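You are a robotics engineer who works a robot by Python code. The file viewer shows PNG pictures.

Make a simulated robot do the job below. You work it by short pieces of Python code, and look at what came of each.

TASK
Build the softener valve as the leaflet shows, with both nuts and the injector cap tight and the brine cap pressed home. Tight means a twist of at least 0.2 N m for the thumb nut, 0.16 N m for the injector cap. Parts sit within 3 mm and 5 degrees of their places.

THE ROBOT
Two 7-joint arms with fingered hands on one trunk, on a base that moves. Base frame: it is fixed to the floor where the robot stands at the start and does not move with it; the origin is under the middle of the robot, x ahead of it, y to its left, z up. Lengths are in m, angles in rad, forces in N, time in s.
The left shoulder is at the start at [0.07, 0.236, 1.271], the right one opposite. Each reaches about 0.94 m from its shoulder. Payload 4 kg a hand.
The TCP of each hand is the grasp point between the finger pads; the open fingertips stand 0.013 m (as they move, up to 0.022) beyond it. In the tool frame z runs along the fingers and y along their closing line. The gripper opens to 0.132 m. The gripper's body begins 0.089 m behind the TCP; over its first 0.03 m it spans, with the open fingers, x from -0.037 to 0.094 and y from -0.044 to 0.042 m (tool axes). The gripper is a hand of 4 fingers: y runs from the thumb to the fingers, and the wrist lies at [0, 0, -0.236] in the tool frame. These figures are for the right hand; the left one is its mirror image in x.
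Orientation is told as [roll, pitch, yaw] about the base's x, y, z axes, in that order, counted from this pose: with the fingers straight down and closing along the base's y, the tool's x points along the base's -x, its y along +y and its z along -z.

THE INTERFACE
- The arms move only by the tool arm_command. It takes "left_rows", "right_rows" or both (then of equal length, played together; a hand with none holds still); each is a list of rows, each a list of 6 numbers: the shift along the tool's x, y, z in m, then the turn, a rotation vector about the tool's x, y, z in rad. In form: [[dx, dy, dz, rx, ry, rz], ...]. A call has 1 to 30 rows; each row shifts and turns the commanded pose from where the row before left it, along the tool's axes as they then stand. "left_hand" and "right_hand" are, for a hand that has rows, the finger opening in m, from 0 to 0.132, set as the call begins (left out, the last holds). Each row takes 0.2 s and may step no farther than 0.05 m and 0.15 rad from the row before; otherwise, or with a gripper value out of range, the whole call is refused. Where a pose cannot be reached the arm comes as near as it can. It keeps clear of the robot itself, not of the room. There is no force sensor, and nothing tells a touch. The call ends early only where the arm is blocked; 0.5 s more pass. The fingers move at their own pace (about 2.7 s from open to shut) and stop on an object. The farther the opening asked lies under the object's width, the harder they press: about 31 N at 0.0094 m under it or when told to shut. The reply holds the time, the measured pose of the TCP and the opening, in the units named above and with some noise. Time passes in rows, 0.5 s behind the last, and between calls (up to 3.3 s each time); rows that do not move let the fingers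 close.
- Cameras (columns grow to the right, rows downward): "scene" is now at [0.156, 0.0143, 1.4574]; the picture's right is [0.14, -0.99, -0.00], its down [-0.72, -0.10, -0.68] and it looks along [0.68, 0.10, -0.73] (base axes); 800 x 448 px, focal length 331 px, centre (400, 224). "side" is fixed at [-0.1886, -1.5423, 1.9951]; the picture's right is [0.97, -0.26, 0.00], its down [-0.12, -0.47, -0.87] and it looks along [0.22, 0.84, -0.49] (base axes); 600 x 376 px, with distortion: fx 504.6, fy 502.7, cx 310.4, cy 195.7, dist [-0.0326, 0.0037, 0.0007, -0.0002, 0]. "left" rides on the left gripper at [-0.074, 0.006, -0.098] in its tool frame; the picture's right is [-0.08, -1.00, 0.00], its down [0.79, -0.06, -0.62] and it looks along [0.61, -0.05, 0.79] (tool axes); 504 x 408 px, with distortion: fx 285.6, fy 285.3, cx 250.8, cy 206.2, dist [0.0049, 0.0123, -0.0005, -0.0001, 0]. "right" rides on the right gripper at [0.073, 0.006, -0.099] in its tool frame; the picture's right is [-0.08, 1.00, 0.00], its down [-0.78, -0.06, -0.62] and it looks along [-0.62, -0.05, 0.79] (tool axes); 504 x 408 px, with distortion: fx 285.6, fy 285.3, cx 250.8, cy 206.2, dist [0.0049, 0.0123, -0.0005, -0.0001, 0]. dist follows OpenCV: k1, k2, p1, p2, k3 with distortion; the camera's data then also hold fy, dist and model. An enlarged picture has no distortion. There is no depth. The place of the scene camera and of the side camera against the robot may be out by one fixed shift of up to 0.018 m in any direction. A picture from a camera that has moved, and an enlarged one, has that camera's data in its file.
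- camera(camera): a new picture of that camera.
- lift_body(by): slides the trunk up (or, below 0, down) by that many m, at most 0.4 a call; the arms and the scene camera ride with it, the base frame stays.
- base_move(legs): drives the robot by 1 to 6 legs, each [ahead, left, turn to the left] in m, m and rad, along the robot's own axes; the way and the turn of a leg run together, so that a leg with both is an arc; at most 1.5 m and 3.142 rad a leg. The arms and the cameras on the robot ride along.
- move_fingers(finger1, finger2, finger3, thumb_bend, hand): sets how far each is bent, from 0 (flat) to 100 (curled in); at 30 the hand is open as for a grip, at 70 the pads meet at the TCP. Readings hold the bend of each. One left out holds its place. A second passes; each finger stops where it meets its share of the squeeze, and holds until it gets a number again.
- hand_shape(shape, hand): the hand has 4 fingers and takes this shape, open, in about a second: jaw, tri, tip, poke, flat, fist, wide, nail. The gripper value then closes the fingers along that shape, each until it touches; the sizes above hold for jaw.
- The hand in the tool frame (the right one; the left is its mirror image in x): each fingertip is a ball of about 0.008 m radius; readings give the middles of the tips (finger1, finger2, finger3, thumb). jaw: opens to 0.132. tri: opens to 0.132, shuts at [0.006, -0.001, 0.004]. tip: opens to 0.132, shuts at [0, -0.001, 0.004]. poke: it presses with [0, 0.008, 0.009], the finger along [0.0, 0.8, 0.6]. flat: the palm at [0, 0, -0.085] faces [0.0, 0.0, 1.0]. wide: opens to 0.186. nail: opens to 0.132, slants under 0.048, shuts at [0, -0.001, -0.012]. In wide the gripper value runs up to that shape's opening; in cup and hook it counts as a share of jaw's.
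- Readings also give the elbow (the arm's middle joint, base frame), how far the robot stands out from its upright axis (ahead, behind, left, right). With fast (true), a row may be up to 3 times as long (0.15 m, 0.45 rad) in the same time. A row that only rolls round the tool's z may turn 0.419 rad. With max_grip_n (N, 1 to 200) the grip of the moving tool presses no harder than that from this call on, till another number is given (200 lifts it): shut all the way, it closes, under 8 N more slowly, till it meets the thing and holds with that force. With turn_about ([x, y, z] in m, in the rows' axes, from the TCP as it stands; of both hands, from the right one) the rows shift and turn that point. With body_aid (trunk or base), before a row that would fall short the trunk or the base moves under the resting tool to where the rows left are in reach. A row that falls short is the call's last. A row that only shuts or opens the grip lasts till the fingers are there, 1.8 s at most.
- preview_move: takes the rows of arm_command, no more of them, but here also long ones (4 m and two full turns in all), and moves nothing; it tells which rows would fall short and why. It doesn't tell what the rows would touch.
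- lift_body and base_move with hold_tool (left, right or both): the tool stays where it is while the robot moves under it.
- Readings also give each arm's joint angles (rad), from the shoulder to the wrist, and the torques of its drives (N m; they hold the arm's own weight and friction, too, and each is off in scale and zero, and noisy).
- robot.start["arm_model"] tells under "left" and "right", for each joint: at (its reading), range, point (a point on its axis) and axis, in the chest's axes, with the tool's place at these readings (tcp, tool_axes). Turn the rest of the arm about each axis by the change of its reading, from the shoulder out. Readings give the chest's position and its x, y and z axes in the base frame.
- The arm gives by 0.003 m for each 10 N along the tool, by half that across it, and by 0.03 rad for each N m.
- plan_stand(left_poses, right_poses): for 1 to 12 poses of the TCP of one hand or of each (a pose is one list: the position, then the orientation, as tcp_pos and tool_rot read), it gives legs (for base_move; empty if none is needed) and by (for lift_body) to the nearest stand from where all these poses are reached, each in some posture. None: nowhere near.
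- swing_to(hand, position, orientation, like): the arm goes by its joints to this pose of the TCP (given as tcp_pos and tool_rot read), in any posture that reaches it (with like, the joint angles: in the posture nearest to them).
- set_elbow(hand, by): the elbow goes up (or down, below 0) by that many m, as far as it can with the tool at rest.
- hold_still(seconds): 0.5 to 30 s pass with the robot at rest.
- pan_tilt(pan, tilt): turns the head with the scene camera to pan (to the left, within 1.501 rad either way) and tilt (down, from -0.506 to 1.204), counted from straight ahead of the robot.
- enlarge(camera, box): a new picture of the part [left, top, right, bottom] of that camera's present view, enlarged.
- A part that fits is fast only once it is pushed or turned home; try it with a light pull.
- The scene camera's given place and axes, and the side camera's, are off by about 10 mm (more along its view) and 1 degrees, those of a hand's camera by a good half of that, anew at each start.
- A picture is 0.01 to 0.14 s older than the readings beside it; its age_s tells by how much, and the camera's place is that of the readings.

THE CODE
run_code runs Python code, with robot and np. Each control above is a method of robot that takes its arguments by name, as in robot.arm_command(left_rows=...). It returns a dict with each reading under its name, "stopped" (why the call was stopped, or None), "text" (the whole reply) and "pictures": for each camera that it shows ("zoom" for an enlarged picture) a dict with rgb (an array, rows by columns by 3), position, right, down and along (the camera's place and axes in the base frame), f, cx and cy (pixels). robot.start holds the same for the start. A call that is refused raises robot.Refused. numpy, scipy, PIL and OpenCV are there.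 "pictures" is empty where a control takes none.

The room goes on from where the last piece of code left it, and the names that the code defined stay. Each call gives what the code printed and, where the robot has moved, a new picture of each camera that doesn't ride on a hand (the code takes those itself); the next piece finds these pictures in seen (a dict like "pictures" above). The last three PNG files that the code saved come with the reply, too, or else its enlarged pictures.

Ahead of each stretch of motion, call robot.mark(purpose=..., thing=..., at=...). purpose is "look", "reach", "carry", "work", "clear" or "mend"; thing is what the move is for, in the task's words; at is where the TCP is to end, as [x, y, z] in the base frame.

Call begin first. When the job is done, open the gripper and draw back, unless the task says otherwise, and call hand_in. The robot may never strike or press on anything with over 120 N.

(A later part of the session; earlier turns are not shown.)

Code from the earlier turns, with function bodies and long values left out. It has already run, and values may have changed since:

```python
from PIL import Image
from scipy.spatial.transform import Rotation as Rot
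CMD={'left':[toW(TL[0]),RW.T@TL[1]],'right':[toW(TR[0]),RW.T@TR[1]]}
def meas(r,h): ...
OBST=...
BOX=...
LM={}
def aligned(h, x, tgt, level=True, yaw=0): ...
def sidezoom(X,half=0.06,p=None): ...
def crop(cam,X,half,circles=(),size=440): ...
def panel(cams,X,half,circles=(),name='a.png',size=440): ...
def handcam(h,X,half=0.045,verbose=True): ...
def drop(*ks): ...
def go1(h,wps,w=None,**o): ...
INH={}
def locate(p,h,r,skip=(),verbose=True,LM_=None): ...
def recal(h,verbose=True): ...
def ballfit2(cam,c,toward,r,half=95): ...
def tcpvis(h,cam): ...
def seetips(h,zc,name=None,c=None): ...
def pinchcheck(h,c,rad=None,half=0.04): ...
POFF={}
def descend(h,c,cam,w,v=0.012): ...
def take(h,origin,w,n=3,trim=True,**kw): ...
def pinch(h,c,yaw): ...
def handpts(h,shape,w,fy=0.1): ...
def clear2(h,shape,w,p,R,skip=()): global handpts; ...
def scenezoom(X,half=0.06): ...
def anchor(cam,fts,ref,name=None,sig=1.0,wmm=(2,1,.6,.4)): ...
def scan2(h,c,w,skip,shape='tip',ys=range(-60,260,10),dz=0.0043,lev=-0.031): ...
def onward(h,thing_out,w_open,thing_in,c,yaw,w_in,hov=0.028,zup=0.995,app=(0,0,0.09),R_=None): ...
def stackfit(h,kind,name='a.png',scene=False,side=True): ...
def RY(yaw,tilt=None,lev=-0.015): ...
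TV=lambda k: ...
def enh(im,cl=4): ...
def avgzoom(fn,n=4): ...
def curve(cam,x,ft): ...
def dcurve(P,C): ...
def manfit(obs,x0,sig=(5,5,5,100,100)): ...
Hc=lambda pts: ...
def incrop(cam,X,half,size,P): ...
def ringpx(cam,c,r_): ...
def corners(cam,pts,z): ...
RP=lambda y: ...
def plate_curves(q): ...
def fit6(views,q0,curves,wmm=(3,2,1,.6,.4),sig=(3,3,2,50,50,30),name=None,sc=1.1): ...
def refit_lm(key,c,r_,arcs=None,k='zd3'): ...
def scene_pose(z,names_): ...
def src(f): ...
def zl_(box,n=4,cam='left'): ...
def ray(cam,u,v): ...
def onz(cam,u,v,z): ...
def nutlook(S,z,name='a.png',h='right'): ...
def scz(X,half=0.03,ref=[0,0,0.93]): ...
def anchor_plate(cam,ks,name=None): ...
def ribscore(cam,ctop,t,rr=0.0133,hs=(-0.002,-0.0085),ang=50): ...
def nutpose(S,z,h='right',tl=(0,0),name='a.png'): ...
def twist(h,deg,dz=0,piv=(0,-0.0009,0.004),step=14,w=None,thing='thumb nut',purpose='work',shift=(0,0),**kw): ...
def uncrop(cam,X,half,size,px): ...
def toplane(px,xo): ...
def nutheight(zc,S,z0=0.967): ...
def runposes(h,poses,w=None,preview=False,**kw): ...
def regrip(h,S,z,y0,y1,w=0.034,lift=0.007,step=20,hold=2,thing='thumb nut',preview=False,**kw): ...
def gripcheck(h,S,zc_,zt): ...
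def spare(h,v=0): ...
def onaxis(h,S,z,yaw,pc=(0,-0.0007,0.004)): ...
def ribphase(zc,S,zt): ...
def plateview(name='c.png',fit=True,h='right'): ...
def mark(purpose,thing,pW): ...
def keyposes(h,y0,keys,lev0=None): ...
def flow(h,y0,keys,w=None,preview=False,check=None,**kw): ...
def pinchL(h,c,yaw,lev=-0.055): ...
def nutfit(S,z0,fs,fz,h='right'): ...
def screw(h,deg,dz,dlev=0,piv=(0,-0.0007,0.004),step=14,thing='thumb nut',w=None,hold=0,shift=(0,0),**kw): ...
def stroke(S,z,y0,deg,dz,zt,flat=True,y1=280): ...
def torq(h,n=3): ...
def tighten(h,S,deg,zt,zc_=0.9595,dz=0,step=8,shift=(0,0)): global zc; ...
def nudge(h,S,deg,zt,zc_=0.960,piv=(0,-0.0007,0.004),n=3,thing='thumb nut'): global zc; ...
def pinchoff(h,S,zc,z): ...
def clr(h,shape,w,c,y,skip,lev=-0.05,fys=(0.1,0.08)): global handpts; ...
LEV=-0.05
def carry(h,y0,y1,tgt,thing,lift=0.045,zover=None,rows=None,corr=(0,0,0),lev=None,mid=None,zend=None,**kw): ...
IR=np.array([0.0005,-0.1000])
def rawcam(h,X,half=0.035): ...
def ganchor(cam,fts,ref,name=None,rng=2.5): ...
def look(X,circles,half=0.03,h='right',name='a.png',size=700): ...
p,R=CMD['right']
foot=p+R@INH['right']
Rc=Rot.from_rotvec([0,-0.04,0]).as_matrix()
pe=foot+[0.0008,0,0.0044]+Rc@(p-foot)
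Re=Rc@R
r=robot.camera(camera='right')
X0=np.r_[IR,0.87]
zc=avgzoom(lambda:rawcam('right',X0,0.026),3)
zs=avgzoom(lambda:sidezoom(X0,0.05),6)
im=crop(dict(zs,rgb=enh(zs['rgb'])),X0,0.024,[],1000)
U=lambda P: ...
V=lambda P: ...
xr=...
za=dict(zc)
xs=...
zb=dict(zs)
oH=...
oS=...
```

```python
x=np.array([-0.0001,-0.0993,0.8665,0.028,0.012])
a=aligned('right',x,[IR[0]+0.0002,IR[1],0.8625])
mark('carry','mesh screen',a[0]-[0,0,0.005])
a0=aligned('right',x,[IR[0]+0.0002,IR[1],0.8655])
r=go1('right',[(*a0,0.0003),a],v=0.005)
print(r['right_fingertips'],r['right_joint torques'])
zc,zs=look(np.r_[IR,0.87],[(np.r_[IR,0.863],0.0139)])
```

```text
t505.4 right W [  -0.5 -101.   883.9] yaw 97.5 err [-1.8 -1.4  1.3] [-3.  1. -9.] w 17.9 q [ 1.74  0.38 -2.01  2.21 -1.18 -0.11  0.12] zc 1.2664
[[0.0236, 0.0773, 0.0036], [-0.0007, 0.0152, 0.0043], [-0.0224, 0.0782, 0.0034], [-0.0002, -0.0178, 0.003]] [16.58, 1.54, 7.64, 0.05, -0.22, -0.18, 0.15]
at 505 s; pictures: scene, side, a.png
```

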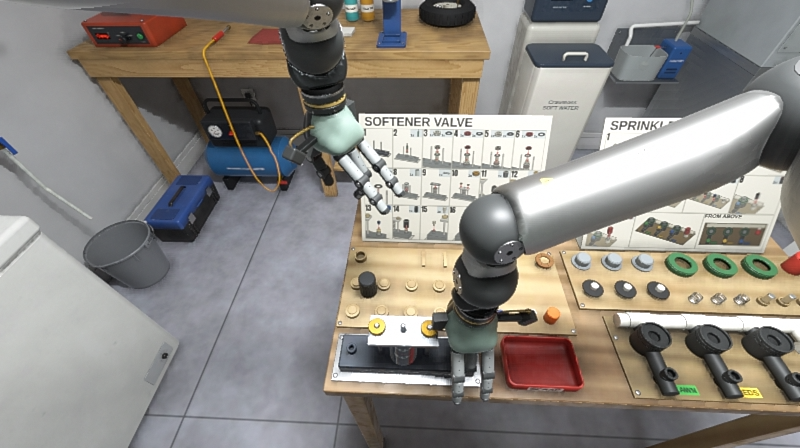

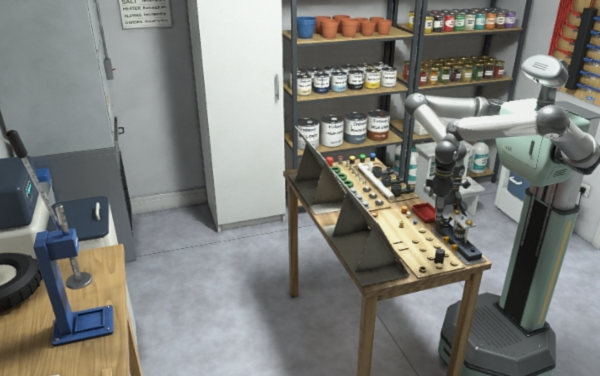

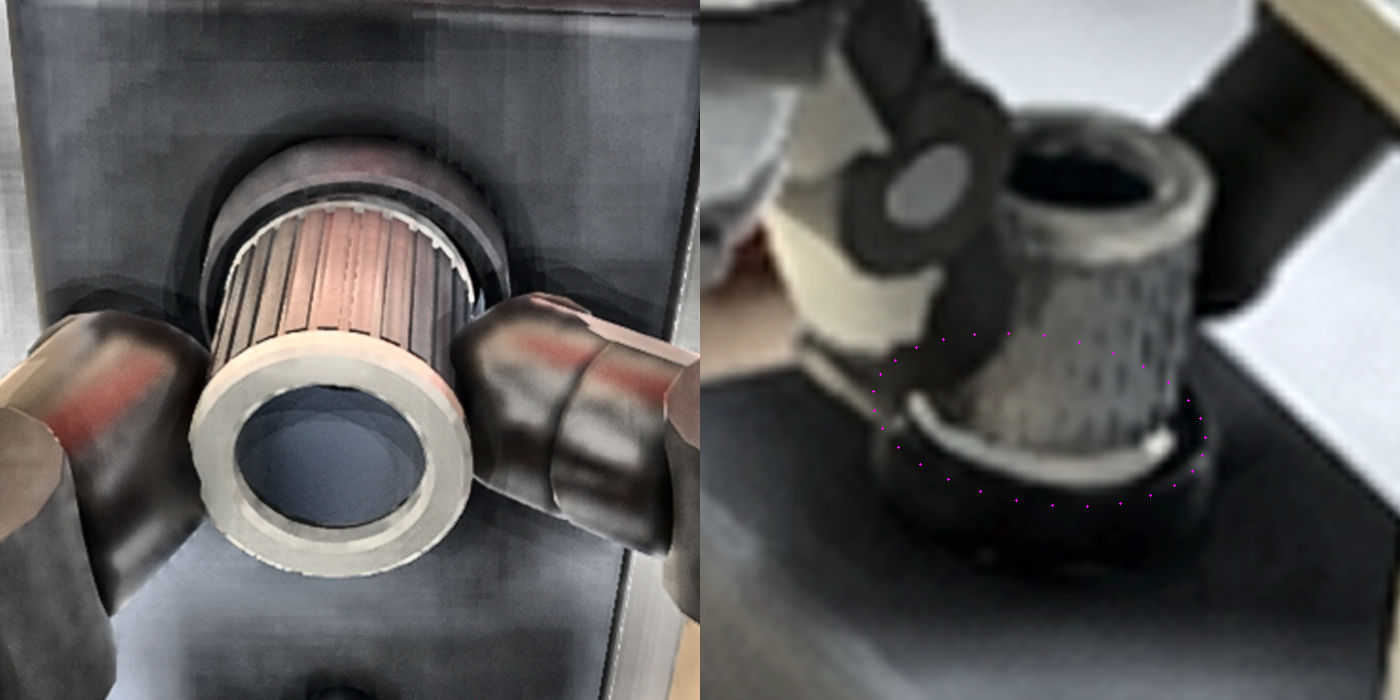

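```python
p,R=CMD['right']
r=go1('right',[(p+[-0.0005,0.0003,-0.0015],R,0.0003),(p+[-0.0005,0.0003,-0.0052],R)],v=0.006)
print(r['right_fingertips'],r['right_joint torques'])
zc,zs=look(np.r_[IR,0.87],[(np.r_[IR,0.863],0.0139),(np.r_[IR,0.8818],0.0111)])
```

```text
t506.0 right W [ -1.1 -99.5 878.1] yaw 97.5 err [-1.9 -0.3  0.7] [-3.  1. -9.] w 17.9 q [ 1.73  0.38 -2.01  2.2  -1.18 -0.13  0.12] zc 1.2664
[[0.0236, 0.0773, 0.0036], [-0.0007, 0.0152, 0.0043], [-0.0224, 0.0782, 0.0034], [-0.0002, -0.0178, 0.003]] [16.12, 1.18, 6.78, 0.42, -0.28, -0.29, 0.22]
at 506 s; pictures: scene, side, a.png
```

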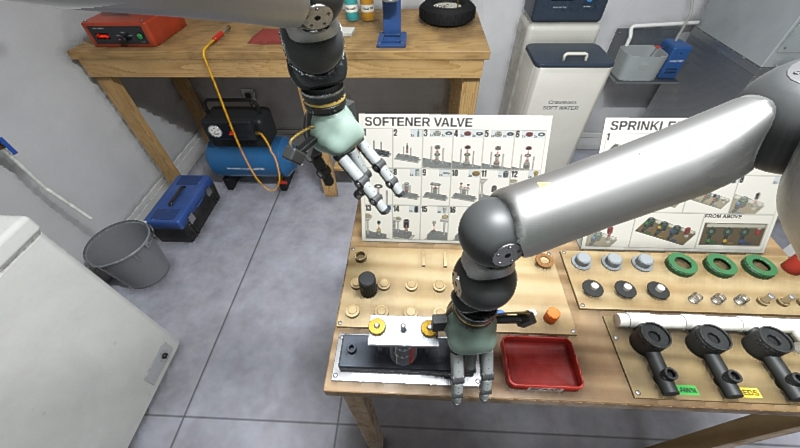

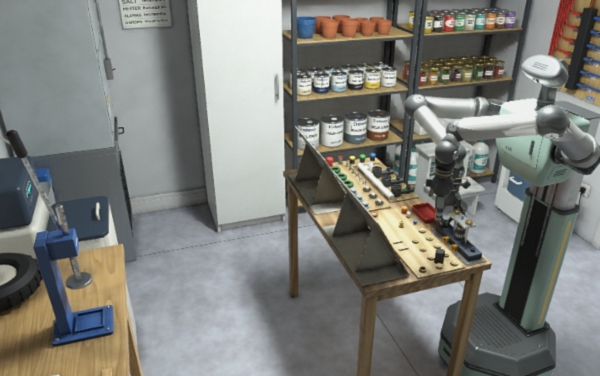

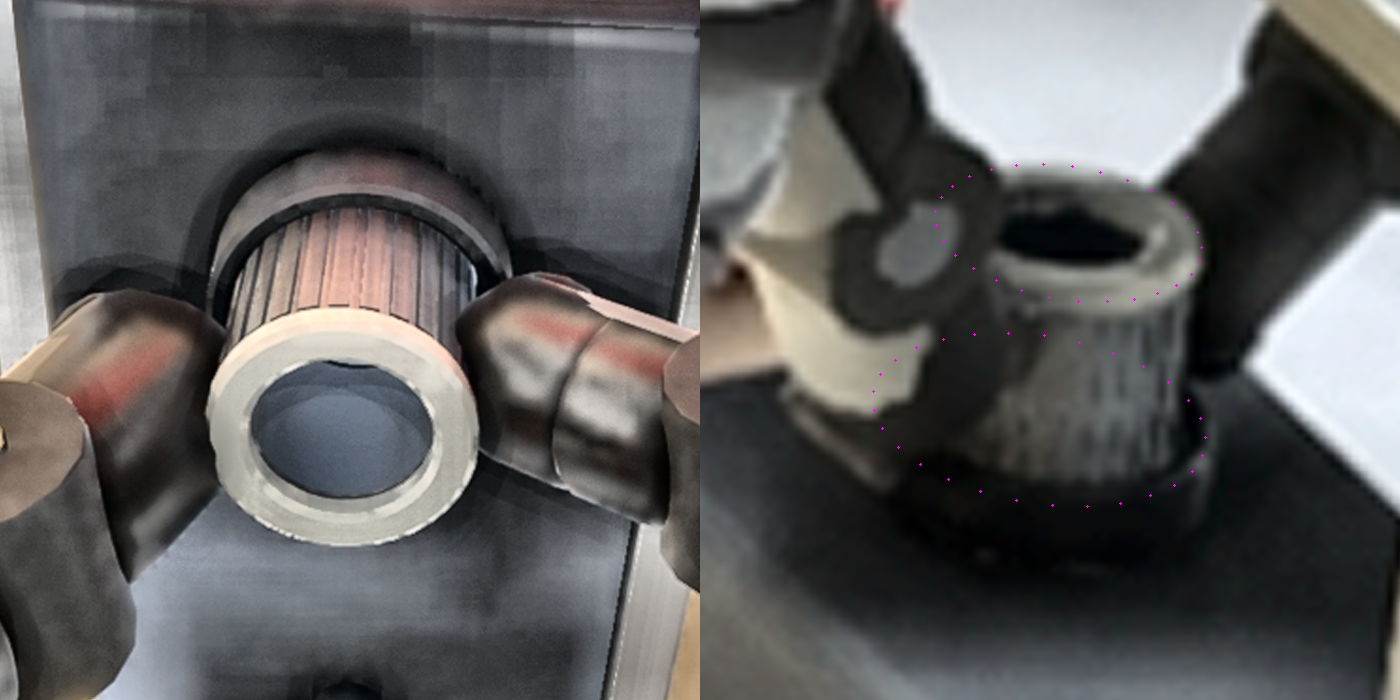

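```python
p,R=CMD['right']
r=go1('right',[(p+[0,0,-0.0016],R)],v=0.006)
print(r['right_fingertips'],r['right_joint torques'])
zc,zs=look(np.r_[IR,0.87],[(np.r_[IR,0.863],0.0139),(np.r_[IR,0.8818],0.0111)])
print(OBST); print(BOX); print(LM)
```

```text
t506.6 right W [ -1.2 -99.3 877.6] yaw 97.5 err [-2.  -0.1  1.8] [-1.  1. -9.] w 17.7 q [ 1.73  0.38 -2.02  2.2  -1.17 -0.13  0.12] zc 1.2656
[[0.0236, 0.0773, 0.0036], [-0.0004, 0.0169, 0.0038], [-0.0224, 0.0782, 0.0034], [0.0005, -0.0169, 0.0028]] [15.11, 1.86, 5.92, 0.44, -0.58, 0.04, 0.19]
{'e1': (np.float64(0.1567693901570429), np.float64(0.10993190420646048), 0.0142, np.float64(0.8406291918605663)), 'e2': (np.float64(0.15605327265517785), np.float64(0.04936108209558031), 0.0142, np.float64(0.8406581805990126)), 'e3': (np.float64(0.1560990129602781), np.float64(-0.07145008499945453), 0.0142, np.float64(0.8404413636995901)), 'bcap': (np.float64(0.14048457780945875), np.float64(0.08105601021644183), 0.018, np.float64(0.8822126927120567)), 'yellow': (np.float64(0.15572014700091522), np.float64(-0.19214957439967634), 0.0085, np.float64(0.8559552051686469)), 'blue': (np.float64(0.09013160724890072), np.float64(-0.191786275173095), 0.0078, np.float64(0.8471328704929273)), 'wvalve': (np.float64(0.0896925518047963), np.float64(-0.2523787388671579), 0.0078, np.float64(0.8541289886874441)), 'ocap': (np.float64(0.08882950904367912), np.float64(-0.2924987830429673), 0.0125, np.float64(0.8571262105143573)), 'brown': (np.float64(0.22764600246193212), np.float64(-0.3129134142270235), 0.02, np.float64(0.8428118716117894)), 'studL': (np.float64(-2.195782075596572e-05), np.float64(0.04195237196219085), 0.004, np.float64(0.9663383839804579)), 'studR': (np.float64(0.0001261333481941224), np.float64(-0.04179375040140554), 0.004, np.float64(0.9661346914414038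)), 'collar': (np.float64(0.0), np.float64(0.0), 0.0195, np.float64(0.8689712834694326)), 'boss': (np.float64(0.0006445301972270472), np.float64(0.09512474851319479), 0.009, np.float64(0.8702294917474052)), 'iring': (np.float64(0.00043636723340646685), np.float64(-0.09958564089020748), 0.0138, np.float64(0.8639457104461324)), 'cup': (0.2273, 0.1092, 0.0142, 0.843), 'ycup': (0.1557, -0.192, 0.0115, 0.836), 'bcup': (0.09, -0.192, 0.0075, 0.836), 'wcup': (0.09, -0.2524, 0.008, 0.838), 'peg_g1': (np.float64(0.0901965624722599), np.float64(0.10976337657923474), 0.0142, 0.8405), 'peg_g2': (np.float64(0.0903348654605565), np.float64(0.049359402022769804), 0.0142, 0.8405), 'peg_g3': (np.float64(0.09018184957445548), np.float64(-0.010933329004562465), 0.0142, 0.8405), 'peg_g4': (np.float64(0.09014081242880298), np.float64(-0.07143207901811467), 0.0142, 0.8405), 'peg_g5': (np.float64(0.09019656247225985), np.float64(-0.13175068403797793), 0.0142, 0.8405), 'peg_white1': (0.156, -0.011, 0.0142, 0.8402), 'stem': (0, 0, 0.004, 0.967), 'nutL': (np.float64(-0.0001), np.float64(0.0418), 0.0138, 0.9634), 'nutR': (np.float64(-0.0002), np.float64(-0.042), 0.0138, 0.9628)}
{'body': (0, -0.002, 0.029, 0.119, 0.8573, 0), 'port1': (0.038, 0.0285, 0.012, 0.0125, 0.855, 0), 'port2': (0.038, -0.0285, 0.012, 0.0125, 0.855, 0), 'tray': (-0.005, -0.252, 0.05, 0.068, 0.848, 0), 'plate': (0, 0, 0.025, 0.056, 0.9492, 0)}
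{'studL': (array([-0.0001,  0.0418,  0.9664]), np.float64(0.002966938271101825)), 'studR': (array([-0.0002, -0.042 ,  0.9664]), np.float64(0.0029914278255506904)), 'yellow_i': (array([ 0.1555, -0.1921,  0.8561]), np.float64(0.0038517511070163012)), 'e2': (array([0.1557, 0.0492, 0.8402]), np.float64(0.00918025294022156)), 'e3': (array([ 0.1553, -0.0714,  0.8402]), np.float64(0.009042019724526677)), 'g1p': (array([0.0907, 0.1098, 0.8402]), np.float64(0.00875558476548831)), 'g2p': (array([0.0906, 0.0494, 0.8402]), np.float64(0.008683984111444651)), 'g3p': (array([ 0.0906, -0.0111,  0.8402]), np.float64(0.008755803972019915)), 'g4p': (array([ 0.0905, -0.0715,  0.8402]), np.float64(0.008677666485589907)), 'g5p': (array([ 0.0904, -0.132 ,  0.8402]), np.float64(0.00880683844182659)), 'brownp': (array([ 0.2278, -0.3133,  0.8408]), np.float64(0.008759360862326045)), 'sA': (array([0.0648, 0.1323, 0.8308]), np.float64(0.0045362837822932826)), 'sB': (array([0.2558, 0.1326, 0.8308]), np.float64(0.0042695351872950585)), 'sC': (array([ 0.255 , -0.3331,  0.8308]), np.float64(0.004349977453182341)), 'b1': (array([-0.0357,  0.1247,  0.8278]), np.float64(0.004433454297671089)), 'b3': (array([ 0.0361, -0.1346,  0.8278]), np.float64(0.004740133002984487)), 'b4': (array([-0.0359, -0.1345,  0.8278]), np.float64(0.0043816529570563055)), 'e1': (array([0.1556, 0.1095, 0.8402]), np.float64(0.00918025294022156)), 'stem': (array([0.   , 0.   , 0.967]), 0.003)}
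at 507 s; pictures: scene, side, a.png
```

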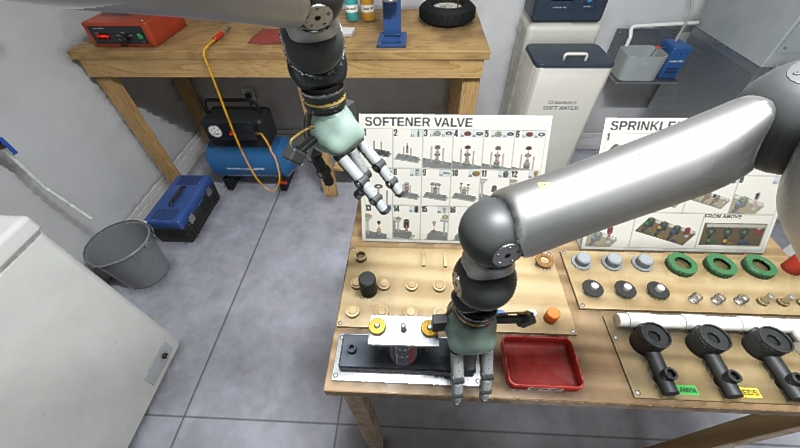

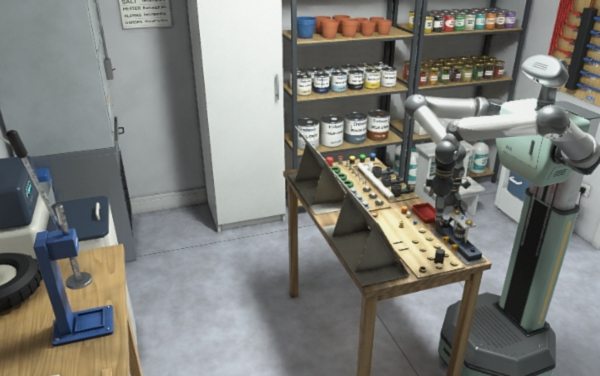

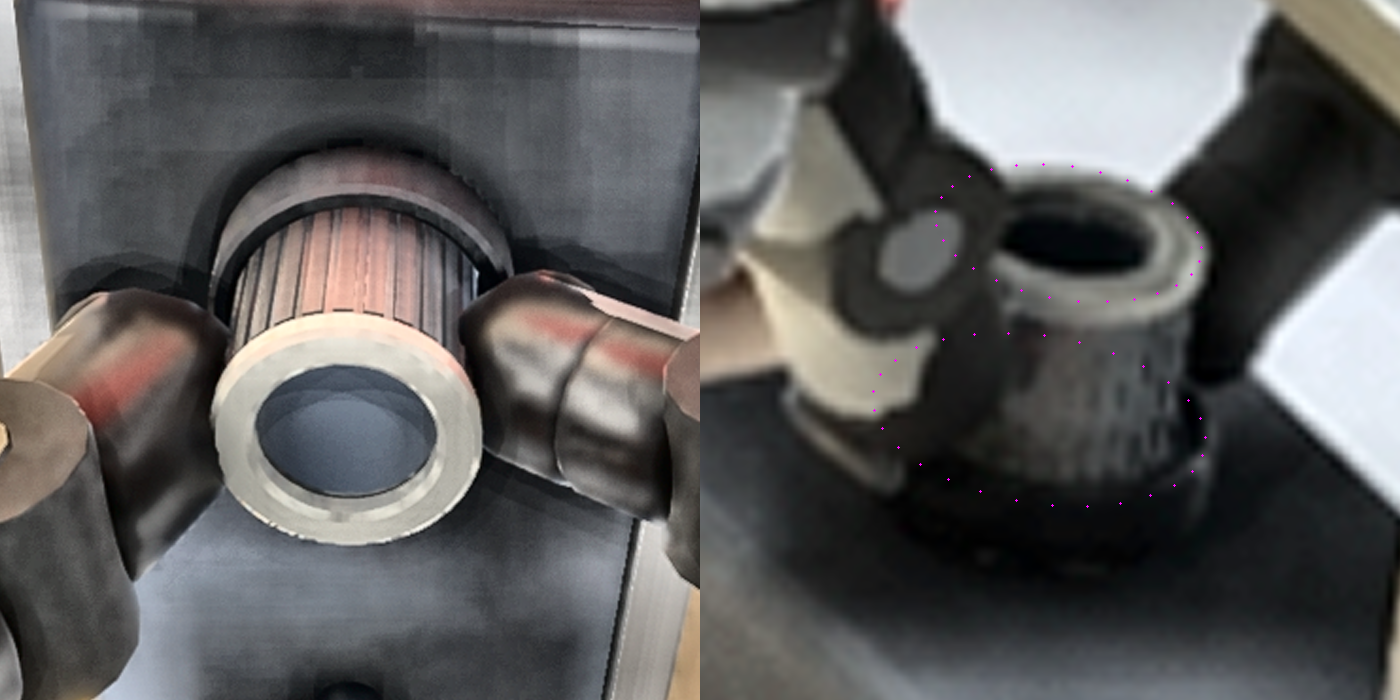

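```python
OBST['screen']=(IR[0],IR[1],0.0111,0.8818)
YC=np.array([0.1555,-0.1921,0.8561])
for y in (70,80,90,98,105,115): print(y,clr('right','tip',0.028,YC-[0,0,0.002],y,('yellow','ycup')), clr('right','tip',0.028,[*IR,0.888],y,('screen','iring')))
BC=np.array([0.0901,-0.1918,0.847])
for y in (-30,0,20,40,60,70,80,90,98,105,115,130,150): print('blue',y,clr('right','tip',0.026,BC-[0,0,0.002],y,('blue','bcup','yellow')))
ims=[]
for X in (YC-[0,0,0.012],BC-[0,0,0.008],np.array([0.0897,-0.2524,0.845]),np.array([0.0889,-0.2925,0.845])):
    z=avgzoom(lambda:sidezoom(X,0.05),6); ims.append(crop(z,X,0.022,[],450))
Image.fromarray(np.concatenate(ims,1)).save('a.png')
```

```text
70 [(19, 'tray'), (9, 'blue')] [(5, 'plate'), (4, 'plate')]
80 [(18, 'tray'), (10, 'blue')] [(11, 'plate'), (11, 'plate')]
90 [(19, 'tray'), (15, 'blue')] [(19, 'plate'), (18, 'plate')]
98 [(18, 'tray'), (10, 'blue')] [(20, 'nutR'), (20, 'nutR')]
105 [(18, 'tray'), (4, 'wvalve')] [(20, 'nutR'), (20, 'nutR')]
115 [(12, 'wvalve'), (-2, 'wvalve')] [(17, 'nutR'), (17, 'nutR')]
blue -30 [(18, 'wvalve'), (11, 'peg_g5')]
blue 0 [(9, 'wvalve'), (9, 'wvalve')]
blue 20 [(0, 'body'), (4, 'body')]
blue 40 [(3, 'body'), (15, 'body')]
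blue 60 [(-1, 'body'), (3, 'body')]
blue 70 [(8, 'body'), (-5, 'tray')]
blue 80 [(8, 'tray'), (-5, 'tray')]
blue 90 [(8, 'tray'), (-5, 'tray')]
blue 98 [(8, 'tray'), (-5, 'tray')]
blue 105 [(8, 'tray'), (-5, 'tray')]
blue 115 [(8, 'tray'), (-5, 'tray')]
blue 130 [(8, 'tray'), (-5, 'tray')]
blue 150 [(8, 'tray'), (-5, 'tray')]
at 507 s; pictures: a.png
```

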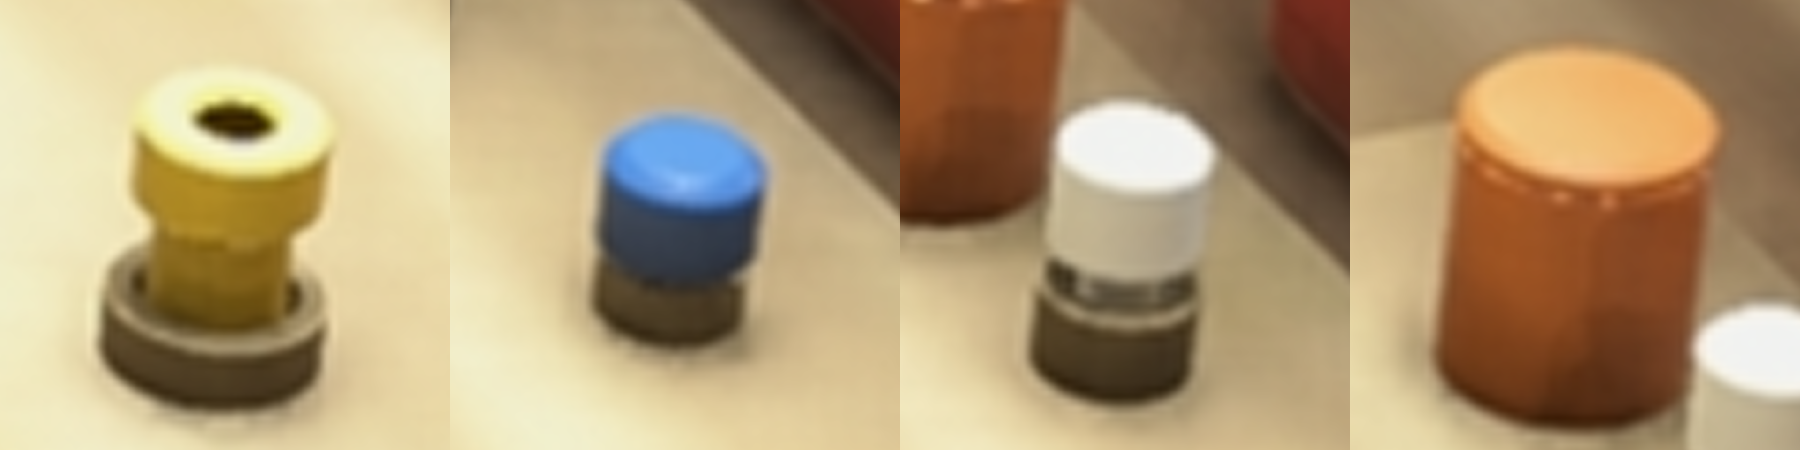

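```python
h='right'
p,R=CMD[h]
mark('clear','mesh screen',p+[0,0,0.035])
cY=YC-[0,0,0.0032]
ph=pinchL(h,cY+[0,0,0.026],92,LEV)
r=flow(h,98,[(2,p+[0,0,0.001],98,LEV),(4,p+[0,0,0.016],98,LEV),(6,p+[0.004,-0.003,0.036],98,LEV)],w=0.031)
mark('reach','yellow throat',pinchL(h,cY,92,LEV))
p,R=CMD[h]
r=flow(h,98,[(4,np.r_[p[:2]+0.5*(ph-p)[:2],0.922],95,LEV),(8,np.r_[p[:2]+0.97*(ph-p)[:2],0.895],92,LEV),(10,ph,92,LEV)],check=('tip',0.031,('screen','iring'),0))
zc=handcam(h,cY,0.04)
zs=avgzoom(lambda:sidezoom(np.r_[IR,0.87],0.05),4); zz=scz(np.r_[IR,0.87],0.035)
panel([zc],cY,0.035,[(YC,0.0039),(YC-[0,0,0.001],0.0084),(YC-[0,0,0.008],0.0084)],'a.png',800)
panel([zs,zz],np.r_[IR,0.87],0.03,[(np.r_[IR,0.863],0.0139),(np.r_[IR,0.8818],0.0111)],'b.png',600)
```

```text
max step [0.012 0.035]
t508.3 right W [   3.2 -104.2  911.1] yaw 97.5 err [-1.6 -1.9 -0.7] [-1. -4. -8.] w 30.8 q [ 1.81  0.41 -1.97  2.2  -1.2   0.04  0.09] zc 1.2651
   [1.0, 61.0, 5.0, 61.0] [[22.5, 101.5, -12.9], [0.5, 22.5, 4.8], [-22.5, 99.3, -9.5], [-0.3, -25.0, 4.6]] [15.8, 0.71, 7.41, 0.04, -0.1, 0.18, 0.21]
max step [0.029 0.017]
min clearance (17, 'yellow', 9)
t511.3 right W [ 150.  -192.7  883.7] yaw 91.7 err [-3.2 -0.8  0.5] [-2.  1. -4.] w 30.8 q [ 1.77  0.55 -2.09  1.74 -1.16  0.14 -0.39] zc 1.2678
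   [1.0, 61.0, 4.0, 61.0] [[22.5, 101.5, -12.9], [0.5, 22.5, 4.8], [-22.4, 98.1, -8.7], [-0.3, -25.0, 4.6]] [18.99, 0.19, 8.33, -0.85, -0.24, 0.09, 0.26]
locate right d [ 0.   0.2  1.8 -2.6 -4.4 -0.5] n 5 res 0.61 []
scene d [ 0.18 -0.54  0.29  0.36  0.03 -0.01] 6 1.27
at 511 s; pictures: scene, side, a.png, b.png
```

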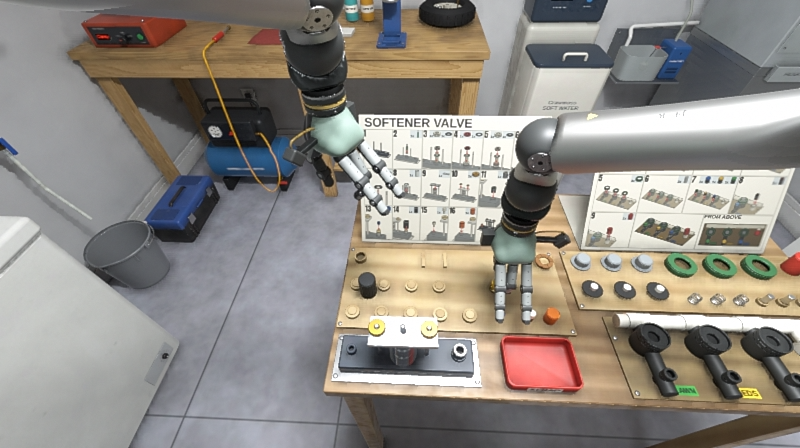

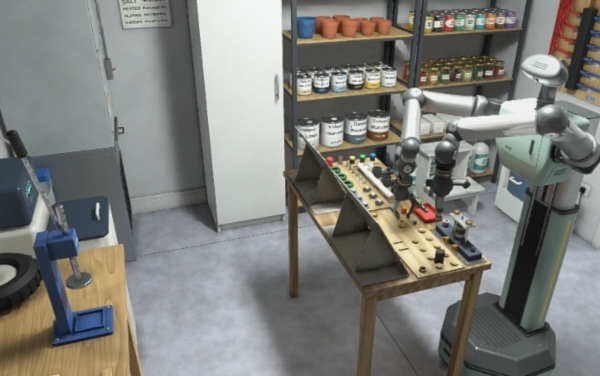

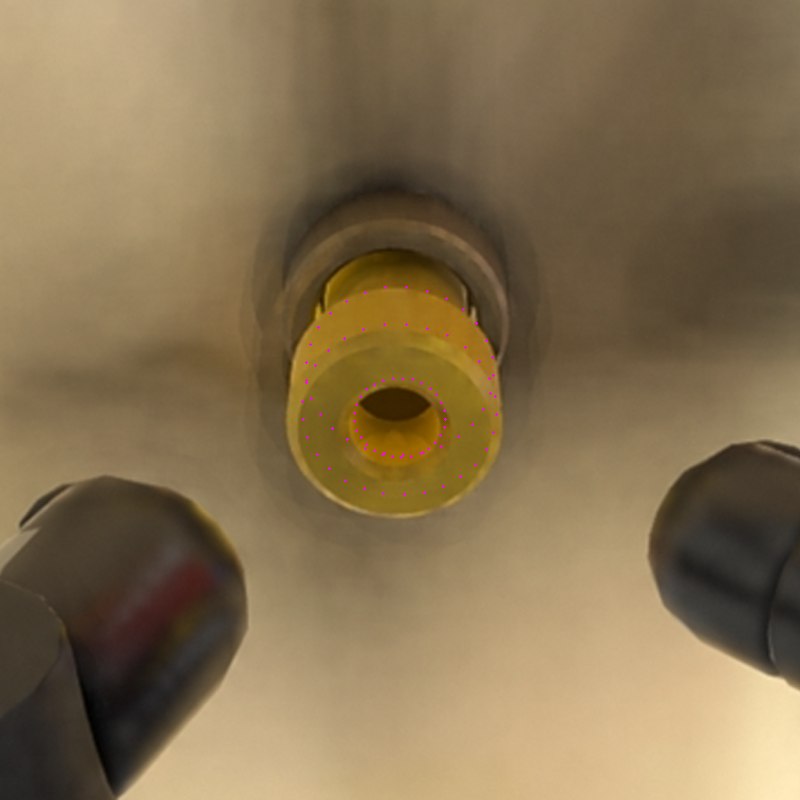

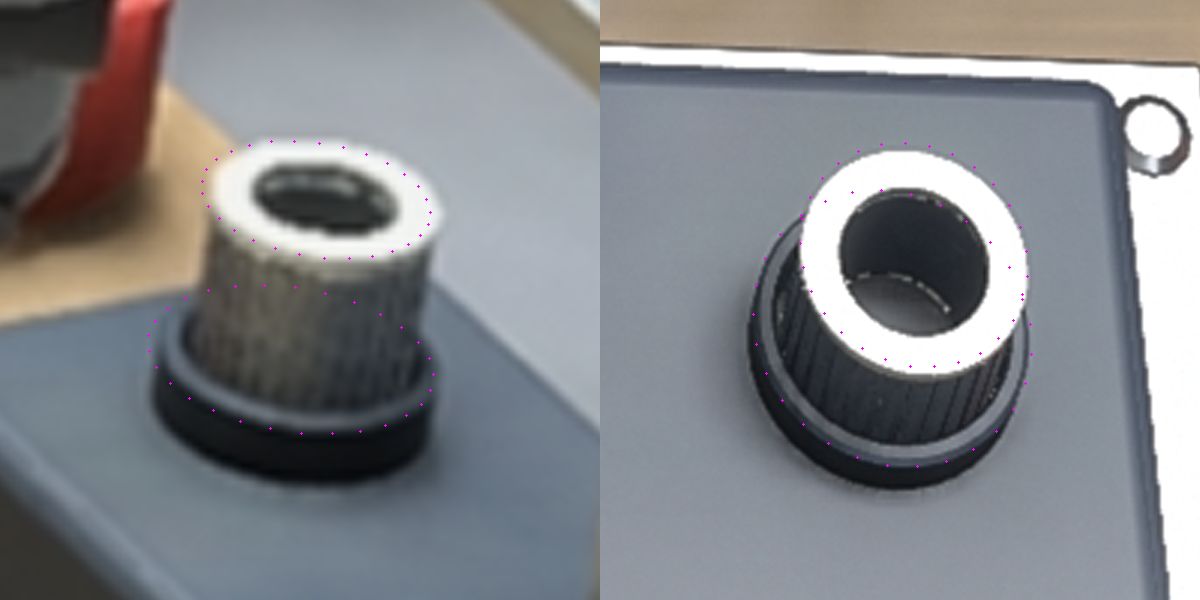

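```python
U=lambda P:uncrop(zc,cY,0.035,800,P)
def backz(cam,uv,z):
    d=cam['along']+cam['right']*(uv[0]-cam['cx'])/cam['f']+cam['down']*(uv[1]-cam['cy'])/cam['f']; return cam['position']+d*(z-cam['position'][2])/d[2]
for nm,z,pts in (('head',0.8553,[(287,425),(502,425),(395,518),(398,331)]),('hole',0.8553,[(352,425),(438,425),(395,386),(395,467)]),('headbot',0.848,[(400,288)]),('cuptop',0.836,[(283,320),(510,320),(398,218)]),('cupin',0.836,[(318,310),(474,310),(398,248)])):
    print(nm,[(backz(zc,U(q),z)*1000).round(1).tolist() for q in pts])
YC=np.r_[np.mean([backz(zc,U(q),0.8553) for q in [(287,425),(502,425),(395,518),(398,331)]],0)[:2],0.8561]; print(YC)
cY=YC-[0,0,0.0034]
r=descend(h,cY,zc,0.029)
zc=pinchcheck(h,cY)
zs=avgzoom(lambda:sidezoom(cY,0.05),3)
panel([zc,zs],cY,0.035,[(YC-[0,0,0.001],0.0089)],'a.png',700)
```

```text
head [[165.3, -191.8, 855.3], [146.8, -190.2, 855.3], [157.0, -181.5, 855.3], [154.9, -199.9, 855.3]]
hole [[159.7, -191.3, 855.3], [152.3, -190.7, 855.3], [155.7, -194.8, 855.3], [156.5, -186.8, 855.3]]
headbot [[154.7, -200.3, 848.0]]
cuptop [[166.7, -192.2, 836.0], [145.1, -190.5, 836.0], [154.8, -201.6, 836.0]]
cupin [[163.2, -193.0, 836.0], [148.5, -191.8, 836.0], [155.1, -198.6, 836.0]]
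[ 0.156  -0.1909  0.8561]
tips read [ 152.1 -192.2  879.7] seen [ 152.6 -190.7  878.6] aim [ 156.  -190.9  852.7]
t512.7 right W [ 153.3 -192.5  857.4] yaw 91.7 err [-3.5 -0.9  0.4] [-2.  1. -4.] w 28.8 q [ 1.72  0.53 -2.1   1.69 -1.12  0.11 -0.41] zc 1.2678
locate right d [ 0.7 -0.   0.2  0.2 -2.4 10.7] n 2 res 0.24 []
pinch off (tool axes) seen [ 1.1  1.3 -0.5] read [ 1.2  0.8 -0.7]
at 513 s; pictures: scene, side, a.png
```

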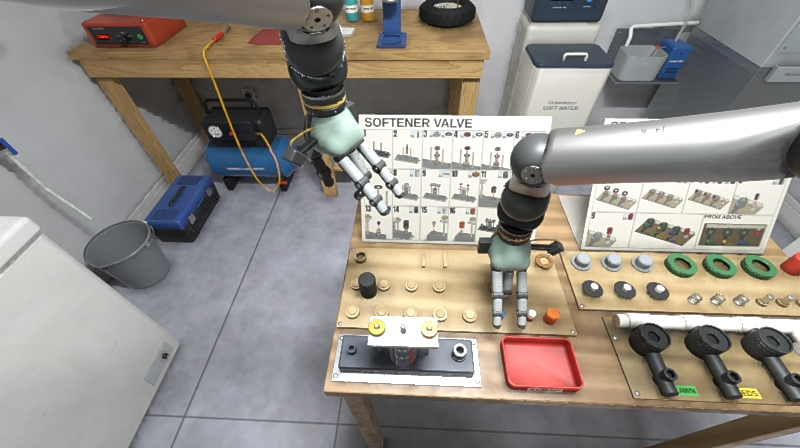

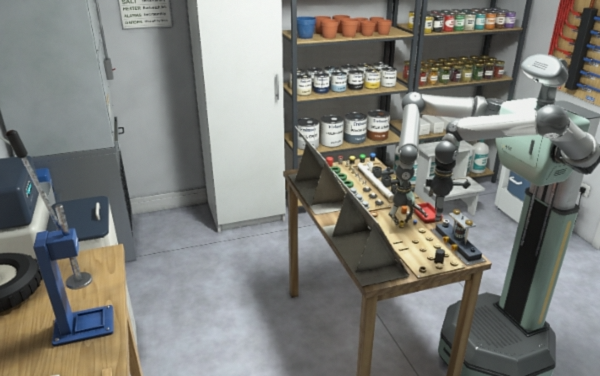

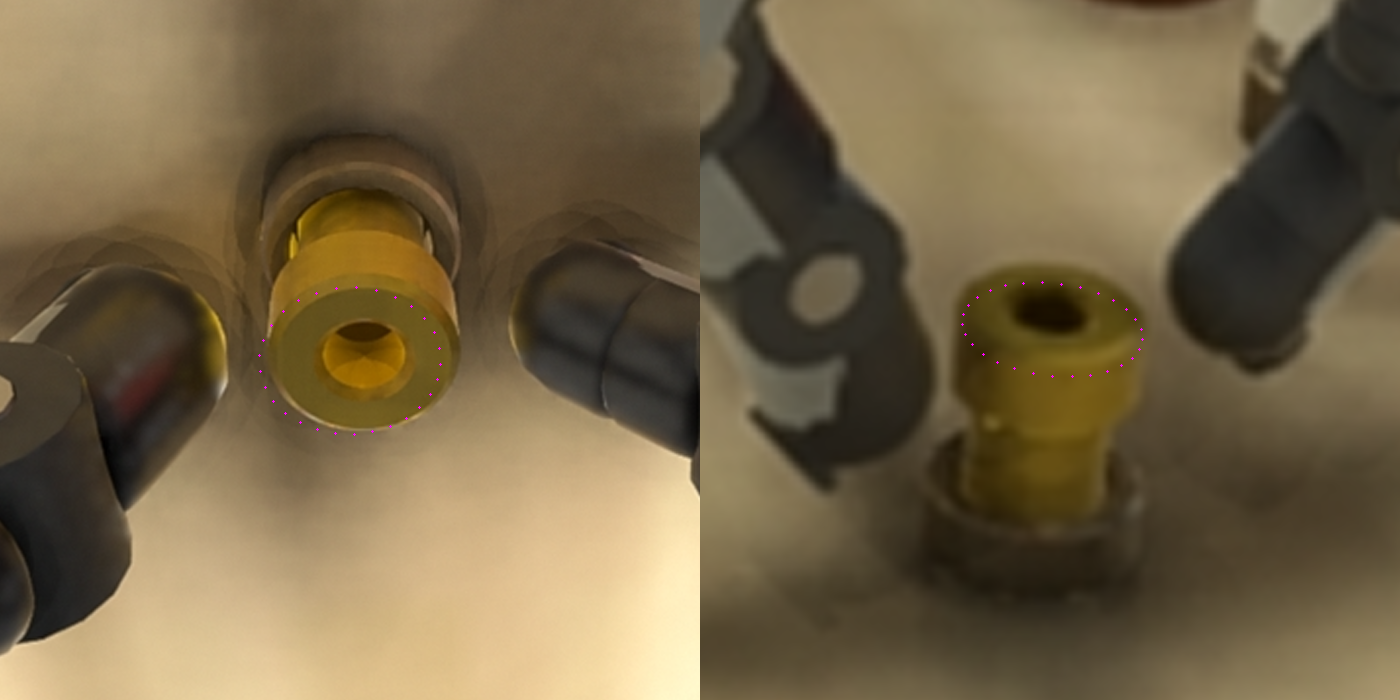

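```python
POFF[h]=np.zeros(3)
YB=np.array([0.1548,-0.1916,0.8296])
r=take(h,YB,0.0125,n=3,max_grip_n=9)
zc=rawcam(h,cY,0.04); zs=avgzoom(lambda:sidezoom(cY,0.05),3)
panel([zc,zs],cY,0.03,[],'a.png',700)
print(INH[h])
```

```text
t514.4 right W [ 153.4 -192.6  857.6] yaw 91.7 err [-3.4 -1.   0.6] [-4.  1. -4.] w 16.9 q [ 1.72  0.53 -2.1   1.69 -1.12  0.11 -0.41] zc 1.2678
  tips [[0.0, 14.3, 4.0], [0.7, -15.2, 3.4]]
[-0.0001  0.0006  0.0275]
at 514 s; pictures: scene, side, a.png
```

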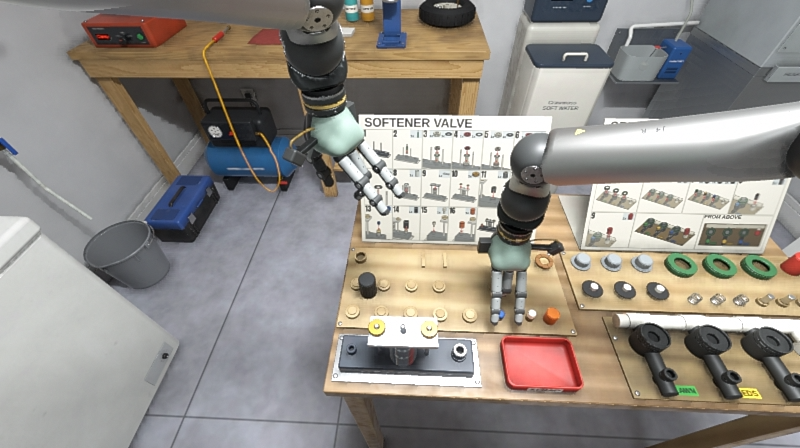

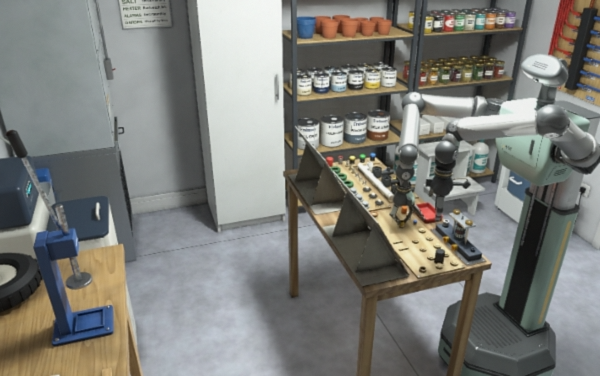

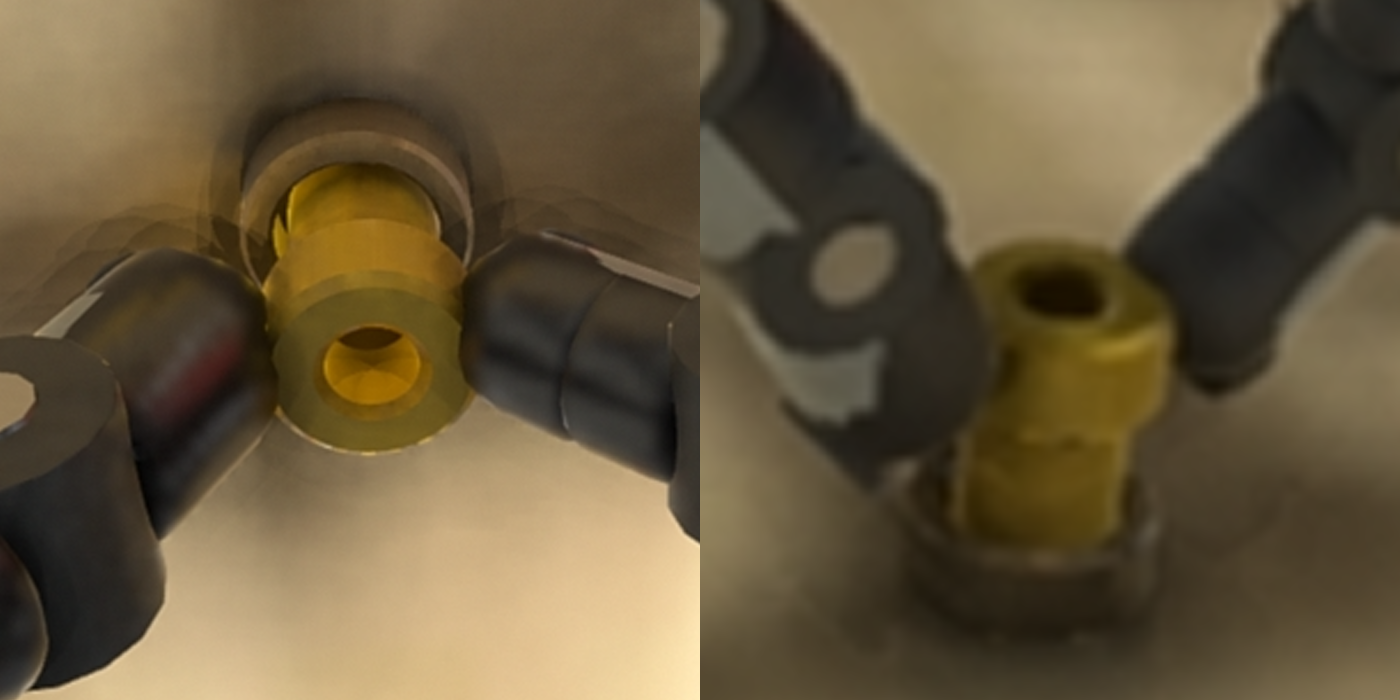

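```python
drop('yellow')
ST=np.array([0.0001,-0.0998,0.8818])
r=carry(h,92,95,ST+[0,0,0.005],'yellow throat',corr=(-0.0012,-0.0005,0),zend=0.866,check=('tip',0.0125,('ycup',),3))
X0=ST+[0,0,0.008]
zc=avgzoom(lambda:rawcam(h,X0,0.034),2); zs=avgzoom(lambda:sidezoom(X0,0.05),6)
Image.fromarray(crop(zc,X0,0.028,[],1000)).save('a.png'); Image.fromarray(crop(zs,X0,0.028,[],1000)).save('b.png')
```

```text
max step [0.033 0.009]
min clearance (19, 'screen', 14)
t517.8 right W [ -2.7 -99.9 915.8] yaw 94.9 err [-3.6  0.3  1.6] [ 3.  4. -2.] w 16.9 q [ 1.79  0.41 -1.95  2.2  -1.21  0.04  0.14] zc 1.2685
   [18.0, 66.0, 24.0, 65.0] [[23.3, 86.8, -0.3], [0.0, 14.3, 4.0], [-22.4, 80.0, 2.7], [0.7, -15.2, 3.4]] [16.3, 0.9, 7.3, 0.43, -0.04, 0.06, 0.18]
at 518 s; pictures: scene, side, a.png, b.png
```

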